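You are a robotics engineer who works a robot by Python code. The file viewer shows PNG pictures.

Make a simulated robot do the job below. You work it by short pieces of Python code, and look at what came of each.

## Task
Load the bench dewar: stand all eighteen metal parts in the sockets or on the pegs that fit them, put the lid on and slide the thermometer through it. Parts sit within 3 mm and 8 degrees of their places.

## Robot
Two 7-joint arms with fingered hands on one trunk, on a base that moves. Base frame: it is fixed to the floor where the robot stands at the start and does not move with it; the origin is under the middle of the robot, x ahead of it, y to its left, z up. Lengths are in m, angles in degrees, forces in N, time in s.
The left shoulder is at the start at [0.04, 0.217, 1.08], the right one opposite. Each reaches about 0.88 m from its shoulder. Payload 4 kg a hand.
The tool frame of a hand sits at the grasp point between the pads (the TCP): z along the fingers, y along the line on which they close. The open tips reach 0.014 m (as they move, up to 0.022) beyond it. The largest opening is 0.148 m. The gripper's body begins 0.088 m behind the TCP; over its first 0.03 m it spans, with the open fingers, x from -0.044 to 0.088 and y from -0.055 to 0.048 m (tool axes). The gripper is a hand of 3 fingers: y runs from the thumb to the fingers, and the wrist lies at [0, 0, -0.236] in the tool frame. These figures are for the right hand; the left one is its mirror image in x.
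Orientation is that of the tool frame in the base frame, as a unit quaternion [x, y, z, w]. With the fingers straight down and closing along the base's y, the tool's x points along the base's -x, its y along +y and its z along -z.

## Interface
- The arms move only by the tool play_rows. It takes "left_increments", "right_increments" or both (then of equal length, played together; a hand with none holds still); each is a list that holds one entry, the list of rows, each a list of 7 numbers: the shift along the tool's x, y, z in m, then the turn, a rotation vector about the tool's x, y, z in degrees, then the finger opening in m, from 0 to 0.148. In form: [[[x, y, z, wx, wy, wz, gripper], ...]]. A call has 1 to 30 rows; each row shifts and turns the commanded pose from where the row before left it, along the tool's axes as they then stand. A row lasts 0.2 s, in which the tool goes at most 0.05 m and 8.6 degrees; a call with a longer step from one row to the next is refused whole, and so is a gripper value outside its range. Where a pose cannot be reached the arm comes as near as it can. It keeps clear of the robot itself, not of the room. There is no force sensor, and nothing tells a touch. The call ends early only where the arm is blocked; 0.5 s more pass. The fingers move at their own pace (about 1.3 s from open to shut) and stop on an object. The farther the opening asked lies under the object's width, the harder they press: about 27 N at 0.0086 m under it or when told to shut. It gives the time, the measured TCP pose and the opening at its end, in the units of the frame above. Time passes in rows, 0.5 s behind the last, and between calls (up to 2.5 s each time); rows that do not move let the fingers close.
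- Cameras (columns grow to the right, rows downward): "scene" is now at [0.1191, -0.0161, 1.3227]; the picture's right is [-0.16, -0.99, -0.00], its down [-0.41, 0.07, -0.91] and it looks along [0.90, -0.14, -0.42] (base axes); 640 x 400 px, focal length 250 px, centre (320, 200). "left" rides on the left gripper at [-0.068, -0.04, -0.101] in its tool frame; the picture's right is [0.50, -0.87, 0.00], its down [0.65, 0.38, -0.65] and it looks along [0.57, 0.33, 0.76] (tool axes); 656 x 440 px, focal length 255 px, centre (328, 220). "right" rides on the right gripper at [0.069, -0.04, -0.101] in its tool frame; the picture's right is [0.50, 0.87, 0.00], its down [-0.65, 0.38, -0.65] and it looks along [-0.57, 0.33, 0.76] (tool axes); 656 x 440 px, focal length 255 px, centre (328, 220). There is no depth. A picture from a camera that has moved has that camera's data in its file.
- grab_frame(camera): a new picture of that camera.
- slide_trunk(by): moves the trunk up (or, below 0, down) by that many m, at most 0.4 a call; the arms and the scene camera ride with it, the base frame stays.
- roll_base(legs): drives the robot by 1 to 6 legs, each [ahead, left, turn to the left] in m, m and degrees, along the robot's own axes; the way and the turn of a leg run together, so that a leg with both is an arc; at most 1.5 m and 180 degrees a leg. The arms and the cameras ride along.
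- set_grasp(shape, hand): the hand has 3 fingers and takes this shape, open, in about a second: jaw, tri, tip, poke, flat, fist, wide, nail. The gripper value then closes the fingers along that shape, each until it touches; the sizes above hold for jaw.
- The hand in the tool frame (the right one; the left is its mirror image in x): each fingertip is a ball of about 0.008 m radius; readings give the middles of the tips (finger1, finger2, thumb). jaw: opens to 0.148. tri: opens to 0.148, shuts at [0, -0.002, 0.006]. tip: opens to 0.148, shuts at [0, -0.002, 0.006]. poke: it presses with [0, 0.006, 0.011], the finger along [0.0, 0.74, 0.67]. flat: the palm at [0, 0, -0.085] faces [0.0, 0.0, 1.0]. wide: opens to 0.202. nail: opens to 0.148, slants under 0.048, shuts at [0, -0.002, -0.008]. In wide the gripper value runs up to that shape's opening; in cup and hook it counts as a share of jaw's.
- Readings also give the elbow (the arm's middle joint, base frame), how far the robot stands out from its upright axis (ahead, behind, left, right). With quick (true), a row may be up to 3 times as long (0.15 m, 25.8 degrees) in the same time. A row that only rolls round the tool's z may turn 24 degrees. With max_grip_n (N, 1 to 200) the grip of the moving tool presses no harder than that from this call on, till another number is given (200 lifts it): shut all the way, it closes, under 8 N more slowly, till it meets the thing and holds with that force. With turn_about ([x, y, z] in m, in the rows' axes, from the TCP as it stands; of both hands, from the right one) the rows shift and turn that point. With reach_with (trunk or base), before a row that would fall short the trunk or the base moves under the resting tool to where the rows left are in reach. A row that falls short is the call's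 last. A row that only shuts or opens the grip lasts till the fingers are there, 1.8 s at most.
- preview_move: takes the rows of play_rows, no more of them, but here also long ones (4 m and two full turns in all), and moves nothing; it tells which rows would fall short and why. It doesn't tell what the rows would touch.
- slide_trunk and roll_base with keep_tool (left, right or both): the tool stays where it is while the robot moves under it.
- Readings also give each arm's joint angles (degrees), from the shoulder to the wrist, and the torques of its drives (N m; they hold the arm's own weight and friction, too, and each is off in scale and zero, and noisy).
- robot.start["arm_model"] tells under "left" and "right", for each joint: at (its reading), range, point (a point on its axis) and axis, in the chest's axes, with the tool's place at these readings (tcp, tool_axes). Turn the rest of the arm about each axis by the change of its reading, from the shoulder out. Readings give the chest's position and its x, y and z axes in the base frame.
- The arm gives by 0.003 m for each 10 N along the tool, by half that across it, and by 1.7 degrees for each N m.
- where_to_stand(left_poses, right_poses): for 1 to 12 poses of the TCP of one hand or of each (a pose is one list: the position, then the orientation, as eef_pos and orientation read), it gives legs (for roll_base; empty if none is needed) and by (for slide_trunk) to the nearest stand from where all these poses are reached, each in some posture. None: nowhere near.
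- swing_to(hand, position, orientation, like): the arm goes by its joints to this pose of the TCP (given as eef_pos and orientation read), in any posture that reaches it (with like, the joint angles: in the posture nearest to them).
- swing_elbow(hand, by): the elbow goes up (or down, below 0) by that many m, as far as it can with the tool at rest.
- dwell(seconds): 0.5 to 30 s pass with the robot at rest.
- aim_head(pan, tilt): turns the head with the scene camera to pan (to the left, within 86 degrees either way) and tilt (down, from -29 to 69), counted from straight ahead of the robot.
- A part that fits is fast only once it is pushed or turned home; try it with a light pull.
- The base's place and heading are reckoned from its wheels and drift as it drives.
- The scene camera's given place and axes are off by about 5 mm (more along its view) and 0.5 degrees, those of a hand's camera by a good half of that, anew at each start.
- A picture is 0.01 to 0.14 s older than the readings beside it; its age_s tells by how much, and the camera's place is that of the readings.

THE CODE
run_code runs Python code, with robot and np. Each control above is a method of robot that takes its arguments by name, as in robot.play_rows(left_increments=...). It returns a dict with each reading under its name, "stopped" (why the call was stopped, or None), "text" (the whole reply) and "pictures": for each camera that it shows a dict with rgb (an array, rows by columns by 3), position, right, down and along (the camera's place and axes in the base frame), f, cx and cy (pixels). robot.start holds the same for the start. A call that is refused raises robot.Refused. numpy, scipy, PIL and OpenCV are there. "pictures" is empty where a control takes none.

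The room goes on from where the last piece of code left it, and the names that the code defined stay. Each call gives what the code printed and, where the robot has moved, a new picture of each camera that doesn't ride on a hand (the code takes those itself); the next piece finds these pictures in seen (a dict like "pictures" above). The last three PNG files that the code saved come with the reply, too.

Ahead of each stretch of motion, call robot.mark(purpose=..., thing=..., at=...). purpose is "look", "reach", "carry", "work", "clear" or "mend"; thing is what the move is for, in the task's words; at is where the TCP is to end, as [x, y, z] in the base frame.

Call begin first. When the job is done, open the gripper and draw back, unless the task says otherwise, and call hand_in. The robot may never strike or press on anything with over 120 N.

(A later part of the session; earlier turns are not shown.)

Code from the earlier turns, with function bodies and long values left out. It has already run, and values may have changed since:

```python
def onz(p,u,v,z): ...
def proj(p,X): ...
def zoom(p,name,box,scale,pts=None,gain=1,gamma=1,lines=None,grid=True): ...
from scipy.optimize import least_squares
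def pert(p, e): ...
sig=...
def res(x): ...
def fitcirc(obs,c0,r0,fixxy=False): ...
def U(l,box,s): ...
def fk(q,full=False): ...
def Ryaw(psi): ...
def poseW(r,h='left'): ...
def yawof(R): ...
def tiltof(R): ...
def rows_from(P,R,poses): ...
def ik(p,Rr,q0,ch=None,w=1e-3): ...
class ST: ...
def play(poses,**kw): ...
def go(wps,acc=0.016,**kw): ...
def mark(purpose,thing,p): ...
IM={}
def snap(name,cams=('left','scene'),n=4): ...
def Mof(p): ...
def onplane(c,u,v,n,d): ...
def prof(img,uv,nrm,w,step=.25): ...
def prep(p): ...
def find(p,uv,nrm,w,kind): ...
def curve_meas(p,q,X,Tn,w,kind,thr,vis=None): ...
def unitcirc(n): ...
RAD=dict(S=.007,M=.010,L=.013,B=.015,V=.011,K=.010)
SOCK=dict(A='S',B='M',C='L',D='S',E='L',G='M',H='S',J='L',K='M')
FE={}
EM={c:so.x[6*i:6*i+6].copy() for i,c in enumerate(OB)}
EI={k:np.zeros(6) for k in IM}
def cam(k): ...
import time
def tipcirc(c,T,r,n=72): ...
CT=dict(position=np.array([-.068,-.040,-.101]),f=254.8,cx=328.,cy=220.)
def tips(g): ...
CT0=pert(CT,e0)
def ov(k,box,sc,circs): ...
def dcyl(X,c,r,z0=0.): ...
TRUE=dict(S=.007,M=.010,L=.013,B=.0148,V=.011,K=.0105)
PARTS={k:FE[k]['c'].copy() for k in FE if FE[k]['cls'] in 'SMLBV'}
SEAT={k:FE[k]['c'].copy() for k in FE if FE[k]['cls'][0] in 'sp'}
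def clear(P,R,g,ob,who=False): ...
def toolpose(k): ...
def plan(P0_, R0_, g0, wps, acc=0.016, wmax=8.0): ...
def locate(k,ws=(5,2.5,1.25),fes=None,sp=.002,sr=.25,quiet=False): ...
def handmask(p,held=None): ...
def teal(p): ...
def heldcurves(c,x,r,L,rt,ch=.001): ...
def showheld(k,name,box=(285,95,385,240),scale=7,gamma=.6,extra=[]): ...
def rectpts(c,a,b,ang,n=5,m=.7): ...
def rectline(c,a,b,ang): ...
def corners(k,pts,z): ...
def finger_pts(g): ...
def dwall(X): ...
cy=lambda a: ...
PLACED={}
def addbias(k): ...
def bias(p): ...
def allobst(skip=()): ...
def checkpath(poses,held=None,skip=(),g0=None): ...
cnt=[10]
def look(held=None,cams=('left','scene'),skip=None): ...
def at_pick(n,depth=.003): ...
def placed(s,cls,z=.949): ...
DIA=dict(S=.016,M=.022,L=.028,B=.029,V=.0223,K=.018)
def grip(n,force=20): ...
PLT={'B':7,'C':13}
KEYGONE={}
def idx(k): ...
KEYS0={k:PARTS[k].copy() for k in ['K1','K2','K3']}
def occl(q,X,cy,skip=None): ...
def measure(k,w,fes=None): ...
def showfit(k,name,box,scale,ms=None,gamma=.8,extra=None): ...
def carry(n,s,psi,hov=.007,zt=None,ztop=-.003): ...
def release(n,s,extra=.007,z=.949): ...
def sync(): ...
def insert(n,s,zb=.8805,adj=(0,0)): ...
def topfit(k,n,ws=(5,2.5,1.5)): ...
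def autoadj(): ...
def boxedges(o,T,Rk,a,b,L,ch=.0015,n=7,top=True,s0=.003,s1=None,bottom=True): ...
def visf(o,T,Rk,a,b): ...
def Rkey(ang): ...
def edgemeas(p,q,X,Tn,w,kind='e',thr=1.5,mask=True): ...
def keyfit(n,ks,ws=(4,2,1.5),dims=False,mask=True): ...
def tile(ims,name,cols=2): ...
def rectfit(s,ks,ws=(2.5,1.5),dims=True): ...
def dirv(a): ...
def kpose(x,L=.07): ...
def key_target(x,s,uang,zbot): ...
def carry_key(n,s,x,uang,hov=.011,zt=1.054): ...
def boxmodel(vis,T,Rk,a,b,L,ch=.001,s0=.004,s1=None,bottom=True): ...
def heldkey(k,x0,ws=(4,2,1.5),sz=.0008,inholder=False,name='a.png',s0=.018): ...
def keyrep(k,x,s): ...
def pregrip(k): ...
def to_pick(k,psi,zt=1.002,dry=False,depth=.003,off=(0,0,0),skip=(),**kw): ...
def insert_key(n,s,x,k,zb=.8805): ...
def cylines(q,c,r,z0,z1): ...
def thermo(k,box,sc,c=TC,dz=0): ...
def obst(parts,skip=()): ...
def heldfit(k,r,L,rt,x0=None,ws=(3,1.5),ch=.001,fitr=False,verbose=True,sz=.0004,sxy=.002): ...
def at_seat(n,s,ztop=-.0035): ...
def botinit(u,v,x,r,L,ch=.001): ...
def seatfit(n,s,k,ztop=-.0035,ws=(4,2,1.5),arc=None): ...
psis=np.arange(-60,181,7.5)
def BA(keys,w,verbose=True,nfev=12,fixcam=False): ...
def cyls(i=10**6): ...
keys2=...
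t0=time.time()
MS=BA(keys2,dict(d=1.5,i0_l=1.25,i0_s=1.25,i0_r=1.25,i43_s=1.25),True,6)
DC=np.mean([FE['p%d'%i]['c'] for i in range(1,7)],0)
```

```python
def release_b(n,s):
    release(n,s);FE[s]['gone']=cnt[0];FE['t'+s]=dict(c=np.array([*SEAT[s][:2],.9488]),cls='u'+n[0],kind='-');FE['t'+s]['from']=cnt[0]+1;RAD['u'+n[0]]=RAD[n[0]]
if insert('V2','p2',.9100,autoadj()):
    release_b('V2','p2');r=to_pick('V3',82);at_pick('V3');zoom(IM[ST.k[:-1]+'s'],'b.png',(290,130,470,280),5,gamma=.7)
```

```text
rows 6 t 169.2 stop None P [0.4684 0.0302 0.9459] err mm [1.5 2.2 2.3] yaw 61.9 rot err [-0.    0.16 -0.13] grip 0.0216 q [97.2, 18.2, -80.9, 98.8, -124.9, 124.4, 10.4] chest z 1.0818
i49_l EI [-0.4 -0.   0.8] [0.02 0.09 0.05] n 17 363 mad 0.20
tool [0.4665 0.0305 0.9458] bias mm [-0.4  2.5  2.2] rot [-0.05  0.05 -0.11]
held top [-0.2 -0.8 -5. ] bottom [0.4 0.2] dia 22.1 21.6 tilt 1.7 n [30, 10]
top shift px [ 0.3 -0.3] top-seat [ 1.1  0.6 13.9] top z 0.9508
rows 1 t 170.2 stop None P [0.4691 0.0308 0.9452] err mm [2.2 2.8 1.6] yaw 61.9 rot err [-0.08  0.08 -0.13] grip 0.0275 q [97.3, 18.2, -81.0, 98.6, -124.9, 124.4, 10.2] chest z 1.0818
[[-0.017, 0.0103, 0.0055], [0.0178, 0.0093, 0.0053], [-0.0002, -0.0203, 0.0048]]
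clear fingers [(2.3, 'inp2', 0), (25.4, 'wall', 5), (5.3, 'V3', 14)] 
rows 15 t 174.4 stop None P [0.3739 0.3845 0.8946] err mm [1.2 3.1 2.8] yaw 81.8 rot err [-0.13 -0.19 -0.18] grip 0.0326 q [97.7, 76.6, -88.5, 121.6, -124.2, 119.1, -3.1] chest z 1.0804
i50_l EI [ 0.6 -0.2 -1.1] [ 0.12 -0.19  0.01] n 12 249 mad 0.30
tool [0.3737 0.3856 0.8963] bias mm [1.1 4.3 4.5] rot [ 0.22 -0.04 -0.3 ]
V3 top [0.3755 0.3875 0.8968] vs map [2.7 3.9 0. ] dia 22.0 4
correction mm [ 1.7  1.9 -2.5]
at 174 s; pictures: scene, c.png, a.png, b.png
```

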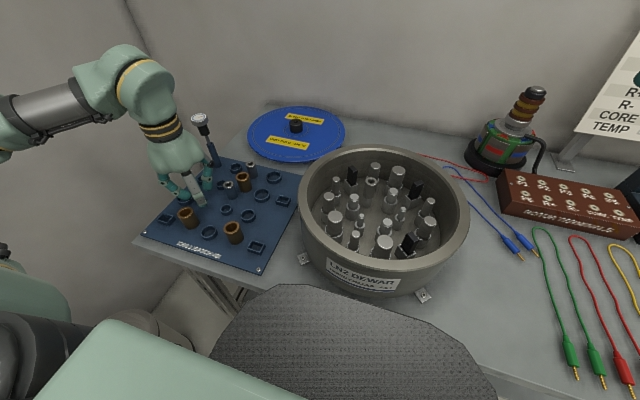

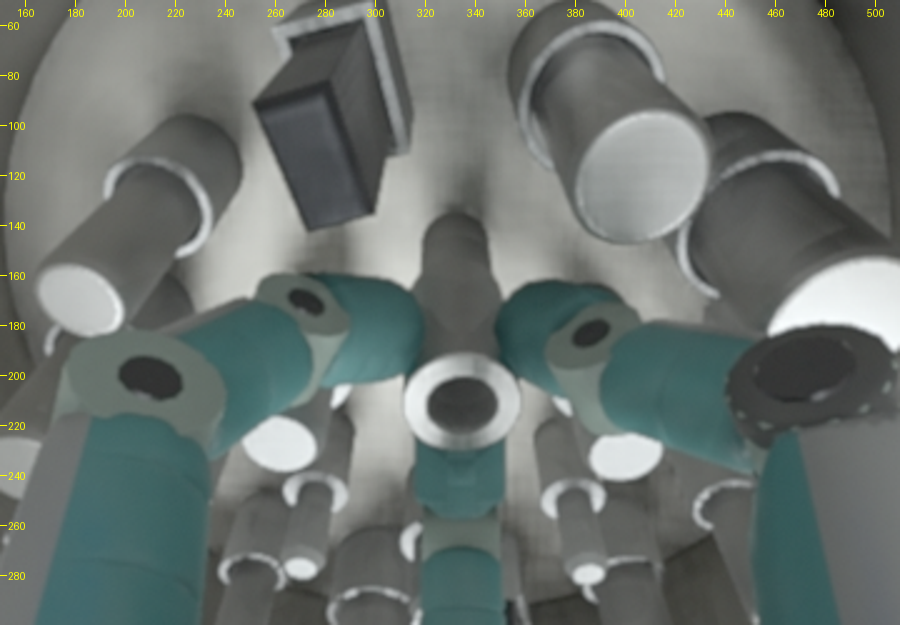

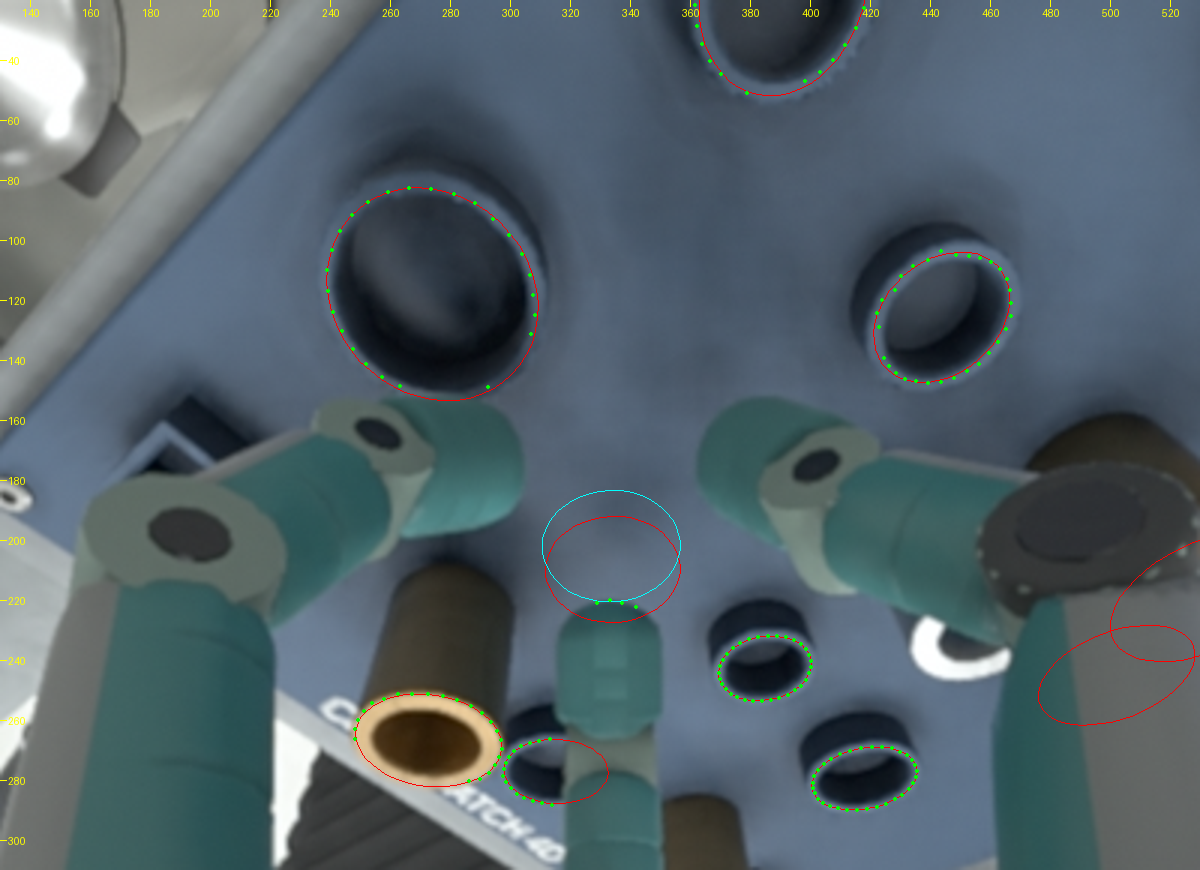

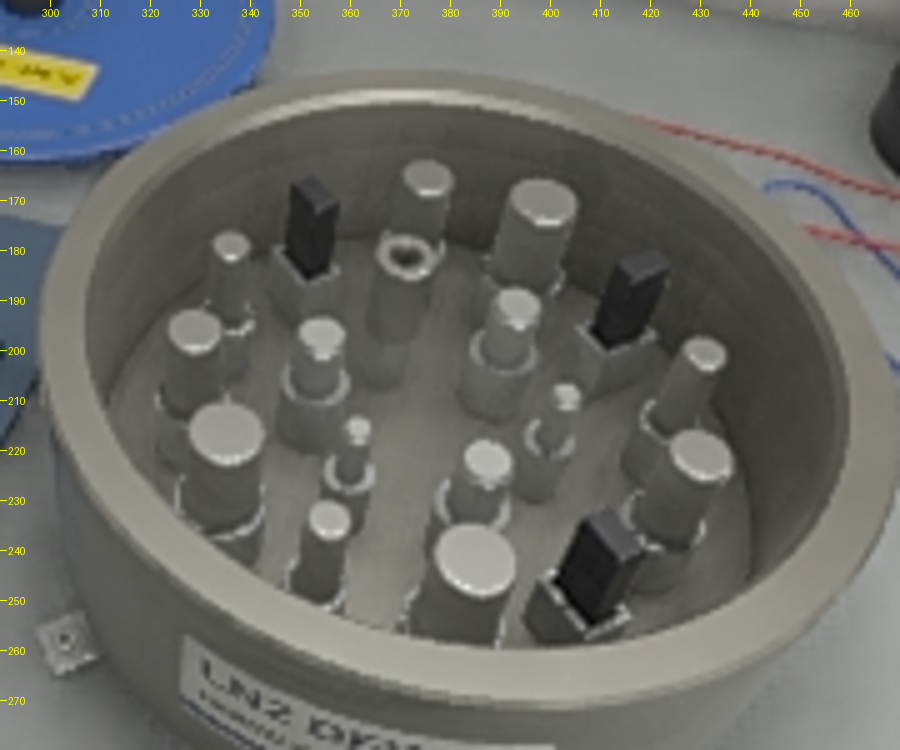

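```python
a=zoom(IM['i48_s'],None,(140,130,300,280),4.5,gamma=.65);b=zoom(IM['i49_s'],None,(140,130,300,280),4.5,gamma=.65);c=zoom(IM['i50_s'],None,(140,130,300,280),4.5,gamma=.65)
k=look(cams=('left','scene','right'));d=zoom(IM[k[:-1]+'r'],None,(496,170,656,320),4.5,gamma=.65)
tile([a,b,c,d],'a.png');zoom(IM[k],'b.png',(0,0,656,440),2,gamma=.65)
```

```text
i51_l EI [ 0.5 -0.1 -1.1] [ 0.12 -0.15 -0.01] n 12 251 mad 0.28
at 174 s; pictures: a.png, b.png
```

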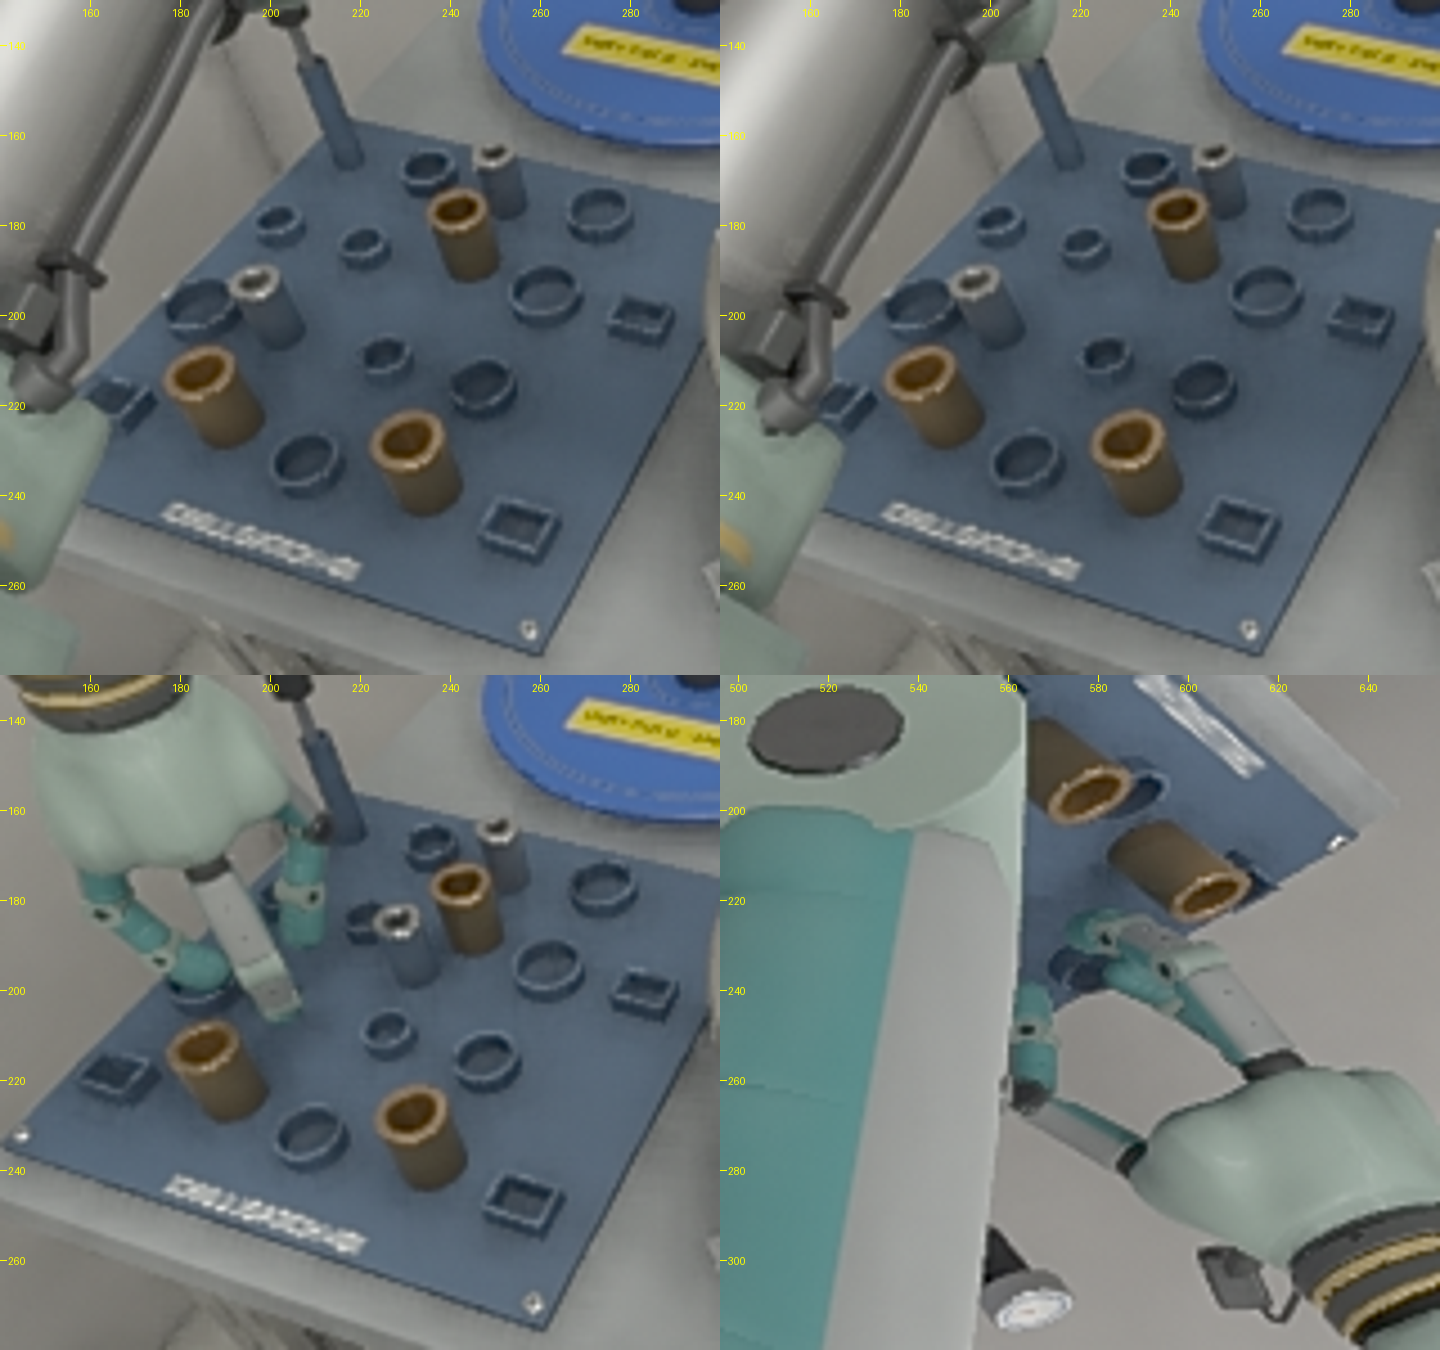

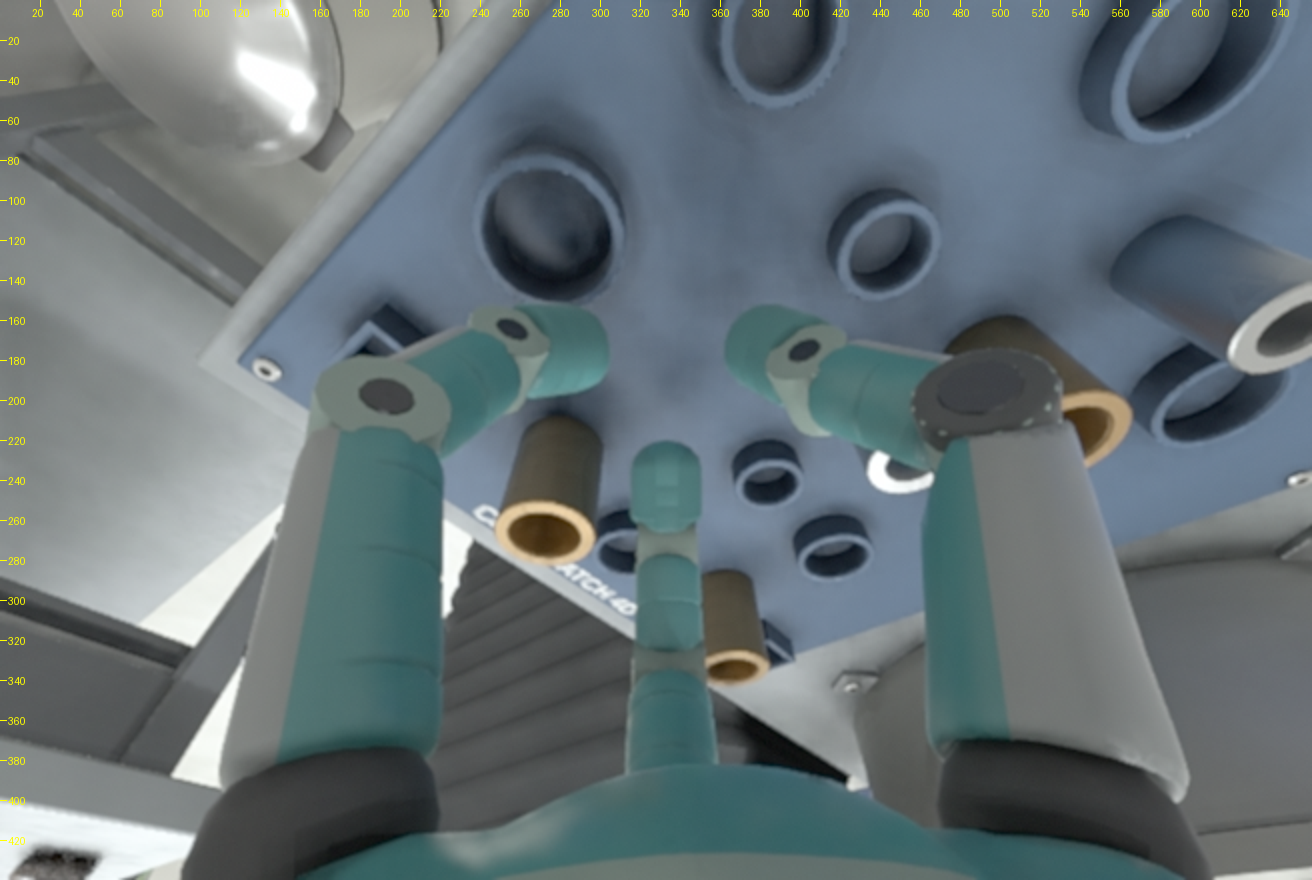

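```python
ks=k[:-1]+'s';EI[ks]=np.zeros(6);locate(ks,(2,1.25),fes=[f for f in FE if f!='V3'])
c0=onz(cam(ks),229.3,184.6,.8968);print(c0,onz(cam(k),450,235,.8968))
FE['V3']['c']=c0.copy();FE['V3']['from']=50
c,r_,uv=topfit(ks,'V3',(2,1.25));FE['V3']['c']=c;PARTS['V3']=c.copy()
for n in ['B1','B2','B3','V1']: topfit(ks,n,(2,1.25))
showfit(k,'a.png',(400,140,560,280),6,gamma=.65)
print(np.array([int(min(clear(c+[0,0,-.003],Ryaw(ps),.034,obst(PARTS,['V3']))*1e3,99)) for ps in psis]));print(psis.astype(int))
```

```text
i51_s EI [ 0.3 -0.4  0.2] [-0.08 -0.03 -0.01] n 25 644 mad 0.17
[0.4148 0.3306 0.8968] [0.411  0.3321 0.8968]
V3 top [0.4142 0.3328 0.8968] vs map [-0.6  2.2  0. ] dia 20.8 32
B1 top [0.4473 0.3163 0.8969] vs map [ 0.2 -0.1  0. ] dia 28.1 32
B2 top [0.3172 0.3721 0.8968] vs map [-0.3  0.1  0. ] dia 28.5 32
B3 top [0.314  0.2639 0.8968] vs map [-0.   0.1  0. ] dia 28.0 32
V1 top [0.4937 0.3195 0.8968] vs map [ 0.9 -0.8  0. ] dia 21.7 20
[-13 -13 -13 -11  -7  -2   0   4   7   7   4   0  -3  -6  -9 -12 -12 -12 -12  -9  -6  -2   0   4   7   7   4   0  -3  -7 -11 -13 -13]
[-60 -52 -45 -37 -30 -22 -15  -7   0   7  15  22  30  37  45  52  60  67  75  82  90  97 105 112 120 127 135 142 150 157 165 172 180]
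at 174 s; pictures: a.png
```

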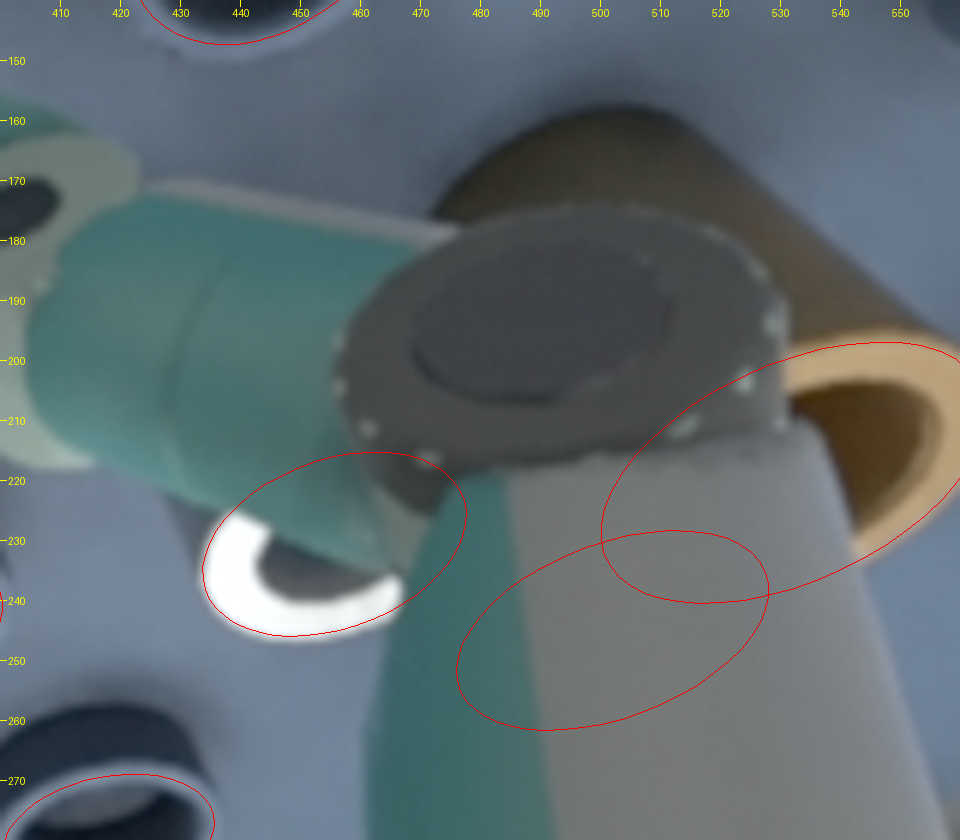

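```python
n='V3';tg=PARTS[n]+[0,0,-.003];c=tg-bias(tg)
poses=plan(ST.P,ST.R,ST.g,[dict(p=[ST.P[0],ST.P[1],.935],b=.014),dict(p=[c[0],c[1],.935],R=Ryaw(123),b=.014),dict(p=c,v=.02)])
a,_=checkpath(poses);assert a>2
mark('mend','steel sleeve',tg);r=play(poses);at_pick('V3')
```

```text
clear fingers [(14.0, 'B2', 0), (23.6, 'V3', 8), (5.3, 'V3', 10)] 
rows 11 t 177.1 stop None P [0.413  0.3315 0.8923] err mm [-0.7  2.3  1.9] yaw 122.6 rot err [-0.22  0.06 -0.41] grip 0.0326 q [89.8, 65.7, -80.0, 118.0, -127.6, 122.1, 43.3] chest z 1.0804
i52_l EI [0.6 0.6 0.1] [-0.08  0.15  0.03] n 9 203 mad 0.31
tool [0.4128 0.3317 0.8927] bias mm [-0.9  2.5  2.4] rot [-0.11  0.08 -0.27]
V3 top [0.4142 0.333  0.8968] vs map [0.  0.2 0. ] dia 22.0 32
correction mm [1.4 1.3 1.1]
at 177 s; pictures: scene, a.png
```

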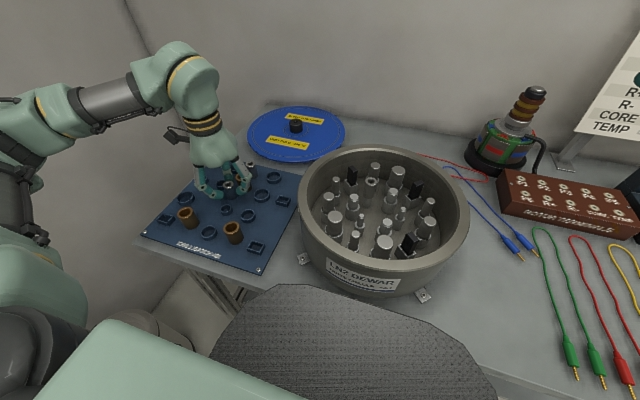

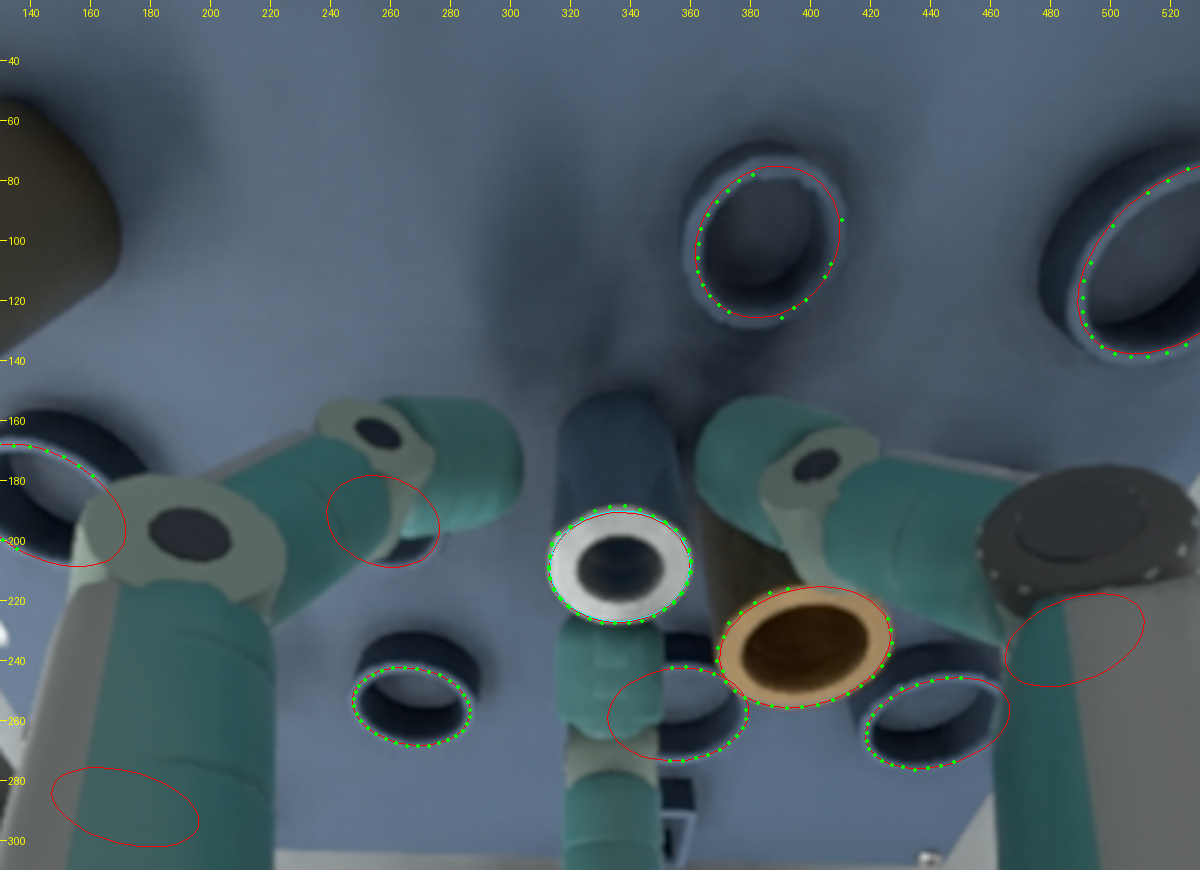

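```python
grip('V3',15);carry('V3','p6',53,hov=.006,ztop=-.004);at_seat('V3','p6',-.004)
```

```text
rows 2 t 178.4 stop None P [0.4154 0.3338 0.8923] err mm [0.1 3.6 0.9] yaw 122.6 rot err [-0.22  0.06 -0.41] grip 0.0181 q [89.9, 65.7, -80.1, 117.6, -127.6, 122.1, 42.8] chest z 1.0804
[[-0.0149, 0.0088, 0.0064], [0.015, 0.0083, 0.0044], [-0.0007, -0.0164, 0.0058]]
clear fingers [(8.2, 'B1', 0), (44.6, 'wall', 9), (24.2, 'inC', 17)] ('part', [(11.2, 'B1', 1), (23.3, 'wall', 10), (24.1, 'inC', 15)])
rows 16 t 182.9 stop None P [0.3876 0.0321 0.9795] err mm [0.7 3.6 2.4] yaw 53.1 rot err [-0.08  0.09  0.11] grip 0.0178 q [102.0, 19.7, -78.0, 113.9, -116.3, 123.9, 16.8] chest z 1.0802
i53_l EI [ 0.1 -0.   0.1] [-0.    0.11  0.09] n 12 291 mad 0.11
tool [0.3868 0.0312 0.9788] bias mm [-0.2  2.8  1.7] rot [-0.08 -0.08  0.03]
held top [ 0.   0.8 -4.8] bottom [-0.2  0.7] dia 21.9 22.0 tilt 0.3 n [30, 14]
bottom-seat [-0.4  1.1  6.6] top-seat [-0.7  1.  46.6]
at 183 s; pictures: scene, a.png, b.png
```

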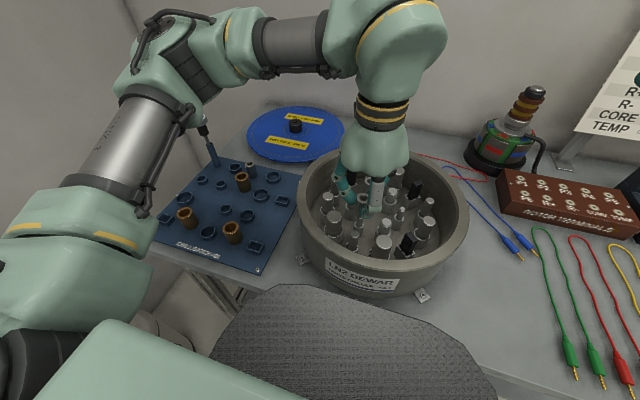

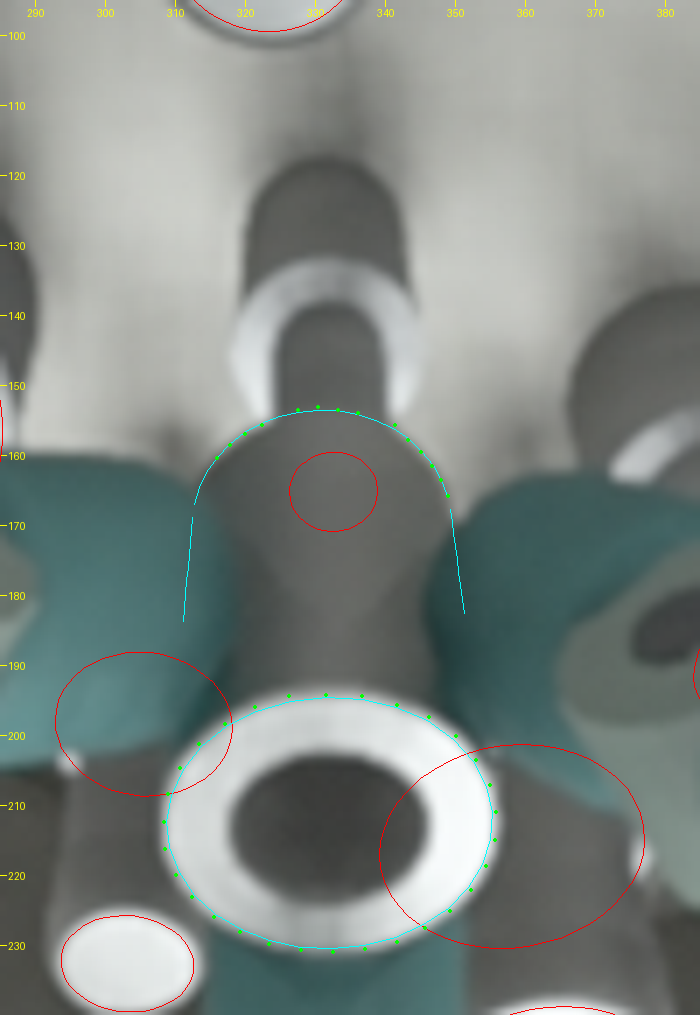

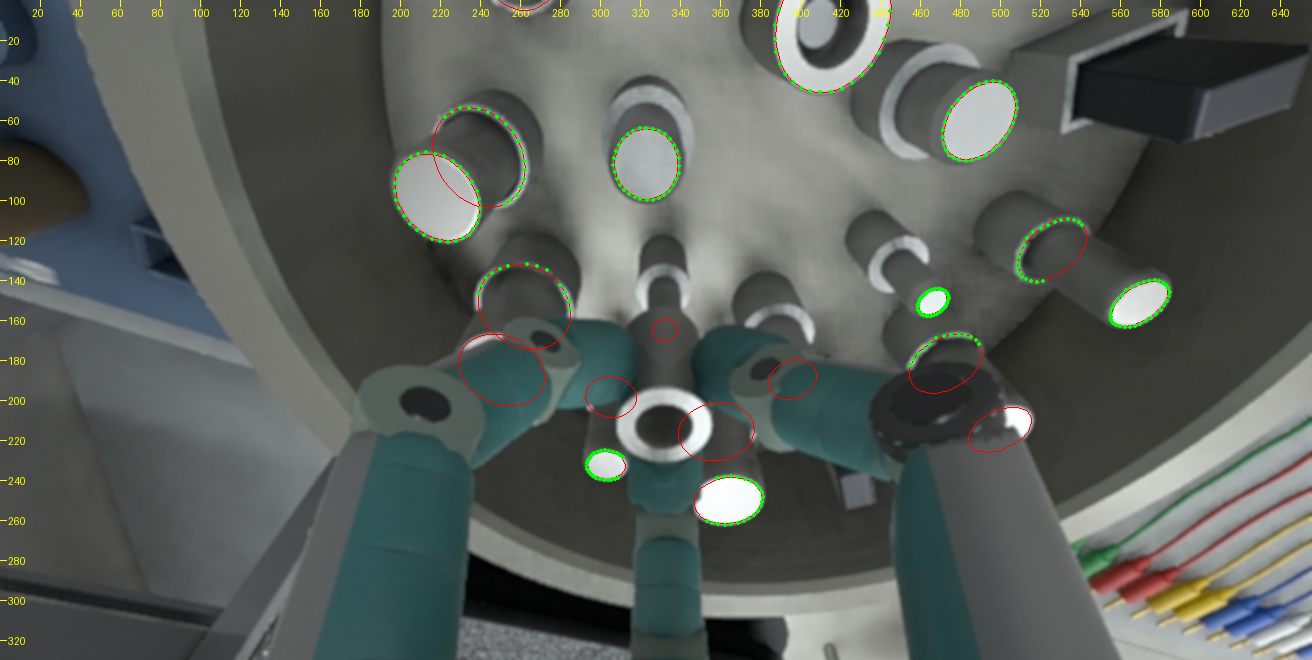

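```python
def verify():
    ks='i%d_s'%cnt[0];EI[ks]=np.zeros(6);locate(ks,(2,1.25),quiet=True);good=True
    for n in PARTS:
        c,r_,uv=topfit(ks,n,(2,1.25));good&=len(uv)>12 and np.linalg.norm(c-PARTS[n])<.003
    return good
if insert('V3','p6',.9100,autoadj()):
    release_b('V3','p6')
    if verify(): r=to_pick('V1',82);at_pick('V1');zoom(IM[ST.k[:-1]+'s'],'b.png',(290,130,470,280),5,gamma=.7)
```

```text
rows 6 t 184.6 stop None P [0.3884 0.0299 0.9458] err mm [0.8 2.4 2.3] yaw 53.0 rot err [-0.08  0.09  0.  ] grip 0.0178 q [97.8, 19.8, -79.1, 116.0, -119.7, 122.4, 18.7] chest z 1.0801
i54_l EI [-1.8  0.9 -0.2] [-0.06 -0.02  0.08] n 12 269 mad 0.16
tool [0.3874 0.0307 0.9459] bias mm [-0.2  3.2  2.4] rot [-0.15 -0.02  0.02]
held top [ 0.1  0.8 -4.9] bottom [-0.1  0.6] dia 21.9 22.0 tilt 0.4 n [30, 14]
top shift px [-0.   0.1] top-seat [-0.   0.5 13.8] top z 0.9508
rows 1 t 185.8 stop None P [0.3883 0.0299 0.9455] err mm [0.7 2.4 2. ] yaw 53.0 rot err [-0.08  0.09  0.  ] grip 0.0287 q [97.8, 19.8, -79.1, 116.0, -119.8, 122.4, 18.7] chest z 1.0801
[[-0.019, 0.0112, 0.0054], [0.0196, 0.0105, 0.006], [-0.0003, -0.022, 0.0055]]
B1 top [0.4473 0.3164 0.8969] vs map [ 0.1 -0.1  0. ] dia 28.2 32
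B2 top [0.3176 0.3722 0.8968] vs map [0.1 0.2 0. ] dia 28.1 32
B3 top [0.314  0.2637 0.8968] vs map [-0.1 -0.2  0. ] dia 28.6 32
V1 top [0.4923 0.3201 0.8968] vs map [-0.5 -0.3  0. ] dia 20.7 24
clear fingers [(2.3, 'inp6', 0), (25.2, 'wall', 5), (5.3, 'V1', 13)] 
rows 14 t 189.7 stop None P [0.4919 0.3226 0.8937] err mm [-1.5  5.4  2.3] yaw 81.8 rot err [ 0.32  0.06 -0.18] grip 0.0353 q [97.2, 55.6, -90.7, 100.6, -123.9, 115.9, -1.7] chest z 1.0789
i55_l EI [ 1.1 -0.3 -0. ] [-0.14  0.13 -0.06] n 10 225 mad 0.20
tool [0.4918 0.3217 0.8946] bias mm [-1.6  4.5  3.1] rot [ 0.25 -0.01 -0.22]
V1 top [0.4928 0.3203 0.8968] vs map [-0. -0.  0.] dia 22.1 32
correction mm [ 1.  -1.4 -0.8]
at 190 s; pictures: scene, c.png, a.png, b.png
```

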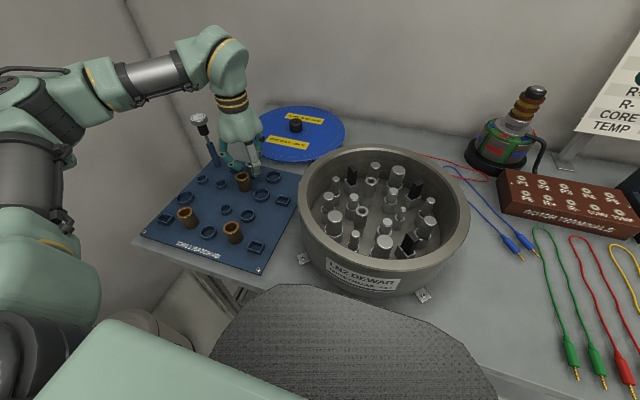

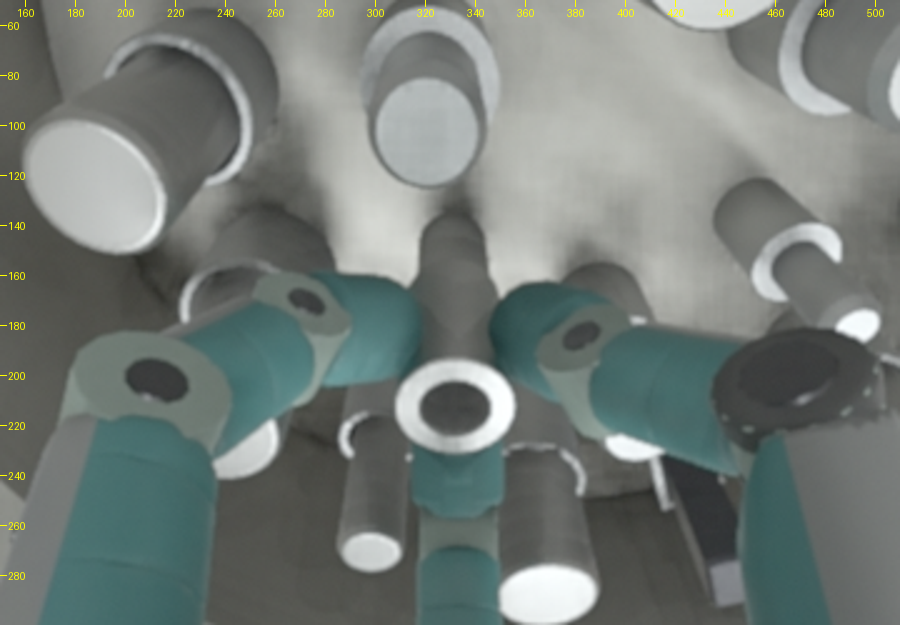

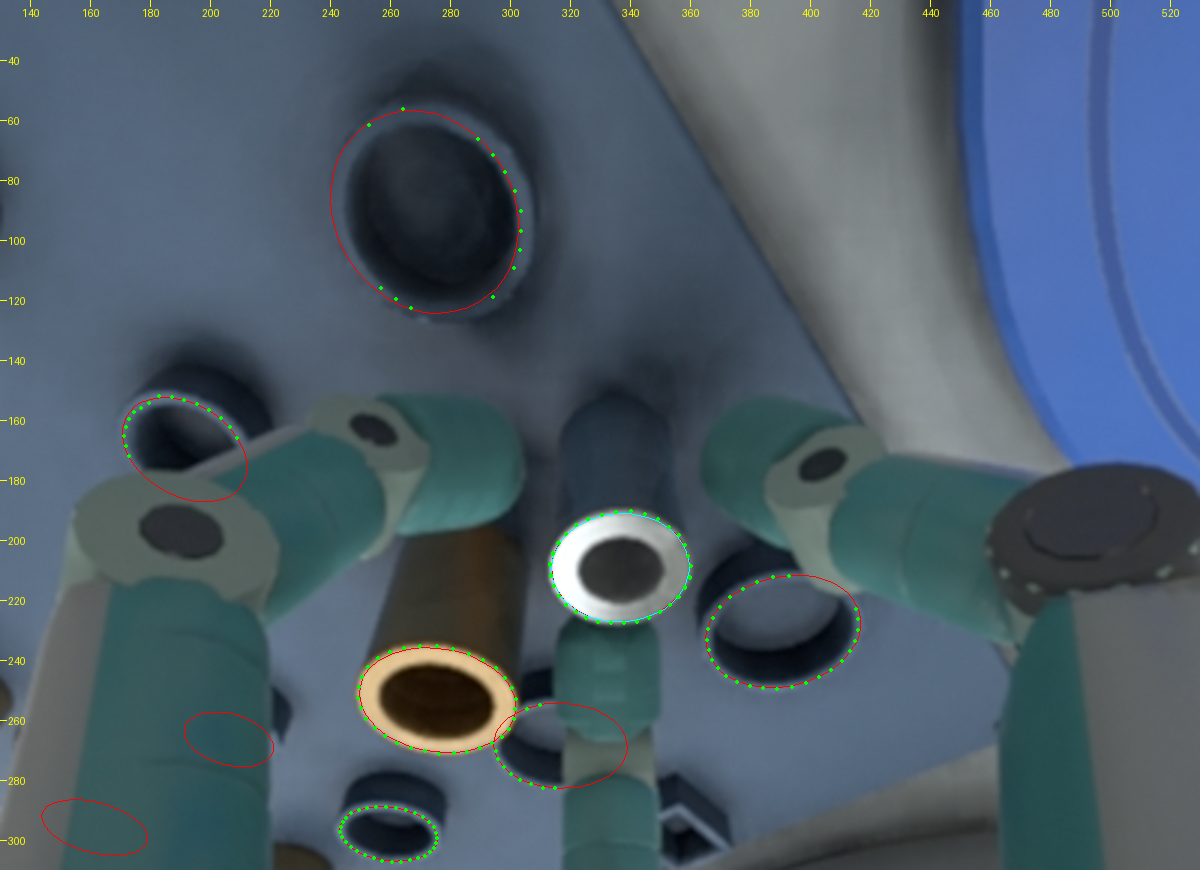

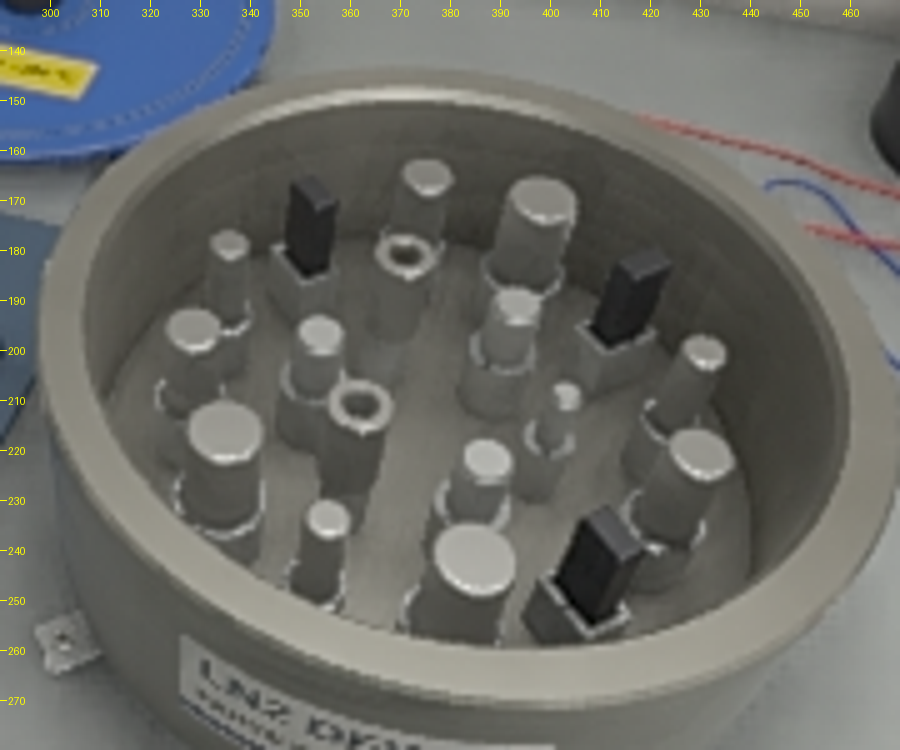

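```python
grip('V1',15);carry('V1','p4',52,hov=.006,ztop=-.004);at_seat('V1','p4',-.004)
```

```text
rows 2 t 191.1 stop None P [0.4925 0.3193 0.8922] err mm [-1.9  3.7  1.5] yaw 81.8 rot err [ 0.32  0.06 -0.18] grip 0.0234 q [96.9, 55.1, -90.7, 100.5, -124.0, 115.6, -1.2] chest z 1.0789
[[-0.0143, 0.0077, 0.0053], [0.0153, 0.0088, 0.0035], [0.0006, -0.0173, 0.0051]]
clear fingers [(10.5, 'B1', 0), (44.6, 'wall', 8), (26.7, 'inH', 16)] ('part', [(19.9, 'B1', 0), (23.3, 'wall', 8), (26.4, 'p5', 16)])
rows 15 t 195.6 stop None P [ 0.4262 -0.0381  0.9804] err mm [0.8 3.  3. ] yaw 52.1 rot err [-0.15  0.17  0.06] grip 0.0232 q [102.6, 8.7, -80.4, 97.5, -119.0, 123.4, 10.3] chest z 1.0803
i56_l EI [-0.6  0.6 -0.9] [-0.07  0.2   0.02] n 13 321 mad 0.14
tool [ 0.4263 -0.038   0.9804] bias mm [0.9 3.1 3. ] rot [-0.27 -0.04  0.08]
held top [ 0.1 -0.2 -5.1] bottom [0.6 0.4] dia 22.1 22.4 tilt 1.0 n [29, 10]
bottom-seat [-0.   0.2  8.5] top-seat [ 0.6  0.5 48.5]
at 196 s; pictures: scene, a.png, b.png
```

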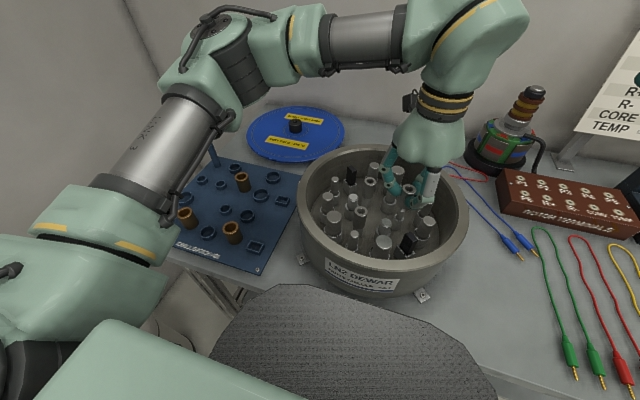

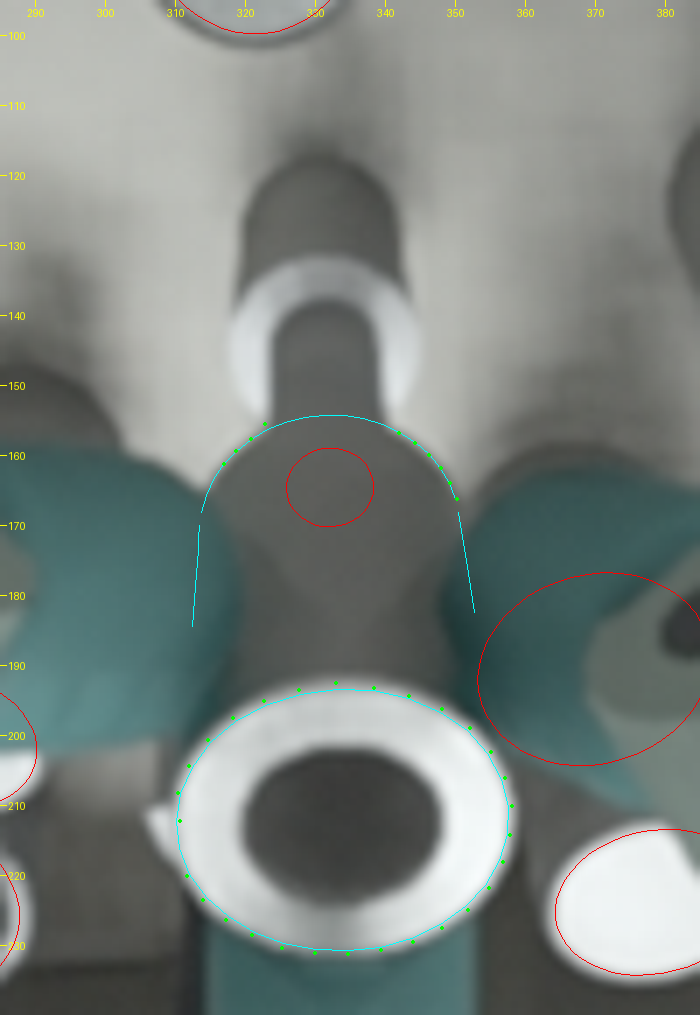

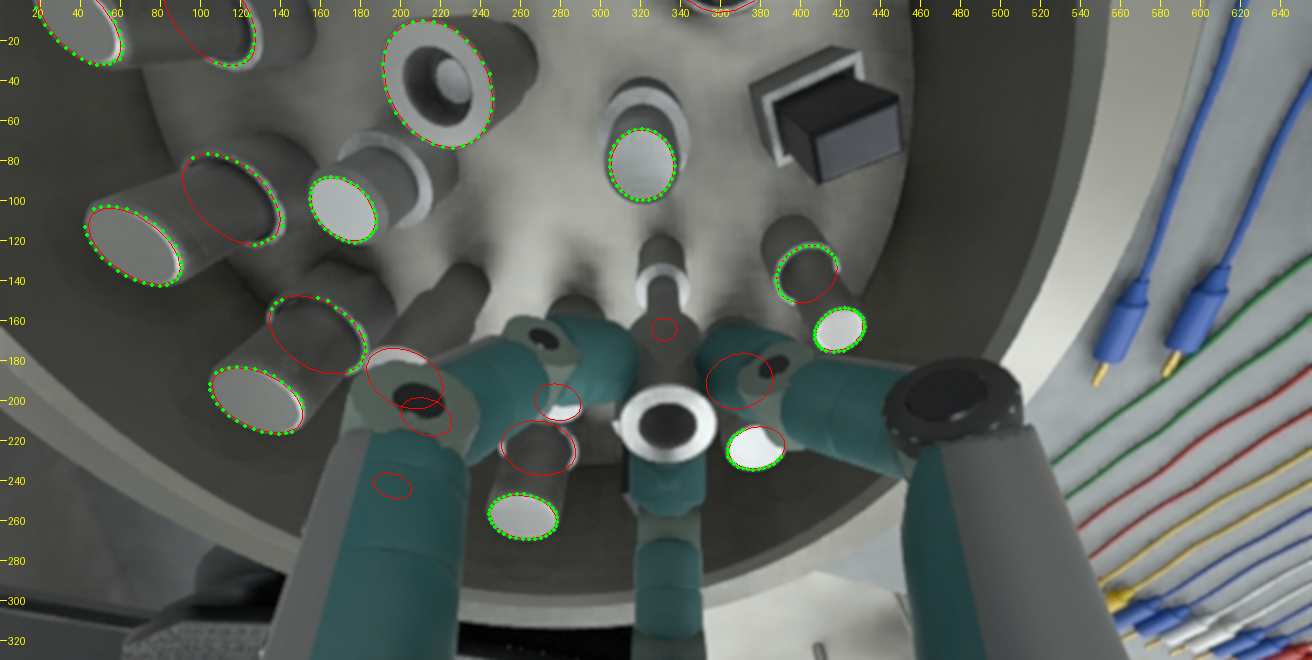

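```python
if insert('V1','p4',.9105,(.0004,0)):
    release_b('V1','p4')
    if verify(): r=to_pick('B1',25);at_pick('B1');zoom(IM[ST.k[:-1]+'s'],'b.png',(290,130,470,280),5,gamma=.7)
```

```text
rows 6 t 197.3 stop None P [ 0.4255 -0.0372  0.9435] err mm [0.2 4.3 1.1] yaw 52.1 rot err [-0.15  0.17  0.06] grip 0.0239 q [98.5, 9.1, -82.0, 100.2, -121.2, 120.4, 13.4] chest z 1.0804
i57_l EI [-0.   0.3 -0.3] [-0.08  0.12  0.06] n 11 258 mad 0.15
tool [ 0.425  -0.0379  0.9439] bias mm [-0.3  3.5  1.5] rot [-0.22 -0.05  0.03]
held top [ 0.4 -0.3 -5.3] bottom [0.7 0. ] dia 22.1 22.3 tilt 0.6 n [30, 11]
top shift px [0.4 0.6] top-seat [-0.7  0.3 12.3] top z 0.9493
rows 1 t 198.4 stop None P [ 0.4256 -0.0382  0.9439] err mm [0.3 3.2 1.5] yaw 52.1 rot err [-0.15  0.17  0.06] grip 0.0274 q [98.5, 9.1, -82.0, 100.0, -121.2, 120.4, 13.3] chest z 1.0804
[[-0.0167, 0.0084, 0.0046], [0.0159, 0.0081, 0.0049], [-0.0002, -0.0203, 0.0051]]
B1 top [0.4473 0.3165 0.8969] vs map [0.2 0.  0. ] dia 28.1 32
B2 top [0.3169 0.3718 0.8968] vs map [-0.5 -0.1  0. ] dia 28.6 23
B3 top [0.314  0.2638 0.8968] vs map [-0.1 -0.1  0. ] dia 28.3 32
clear fingers [(2.4, 'inp4', 0), (25.7, 'wall', 6), (5.3, 'B1', 14)] 
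rows 15 t 202.8 stop None P [0.4508 0.3167 0.8924] err mm [2.6 3.7 1.2] yaw 25.1 rot err [-0.05  0.1   0.09] grip 0.0413 q [101.7, 60.1, -96.2, 110.9, -119.6, 111.6, -50.5] chest z 1.0793
i58_l EI [0.3 0.2 0.8] [-0.05 -0.12 -0.07] n 7 180 mad 0.27
tool [0.4496 0.3174 0.8928] bias mm [1.4 4.4 1.6] rot [-0.02 -0.04  0.04]
B1 top [0.4471 0.3165 0.8969] vs map [-0.1  0.1  0. ] dia 28.9 32
correction mm [-2.6 -0.9  1.1]
at 203 s; pictures: scene, c.png, a.png, b.png
```

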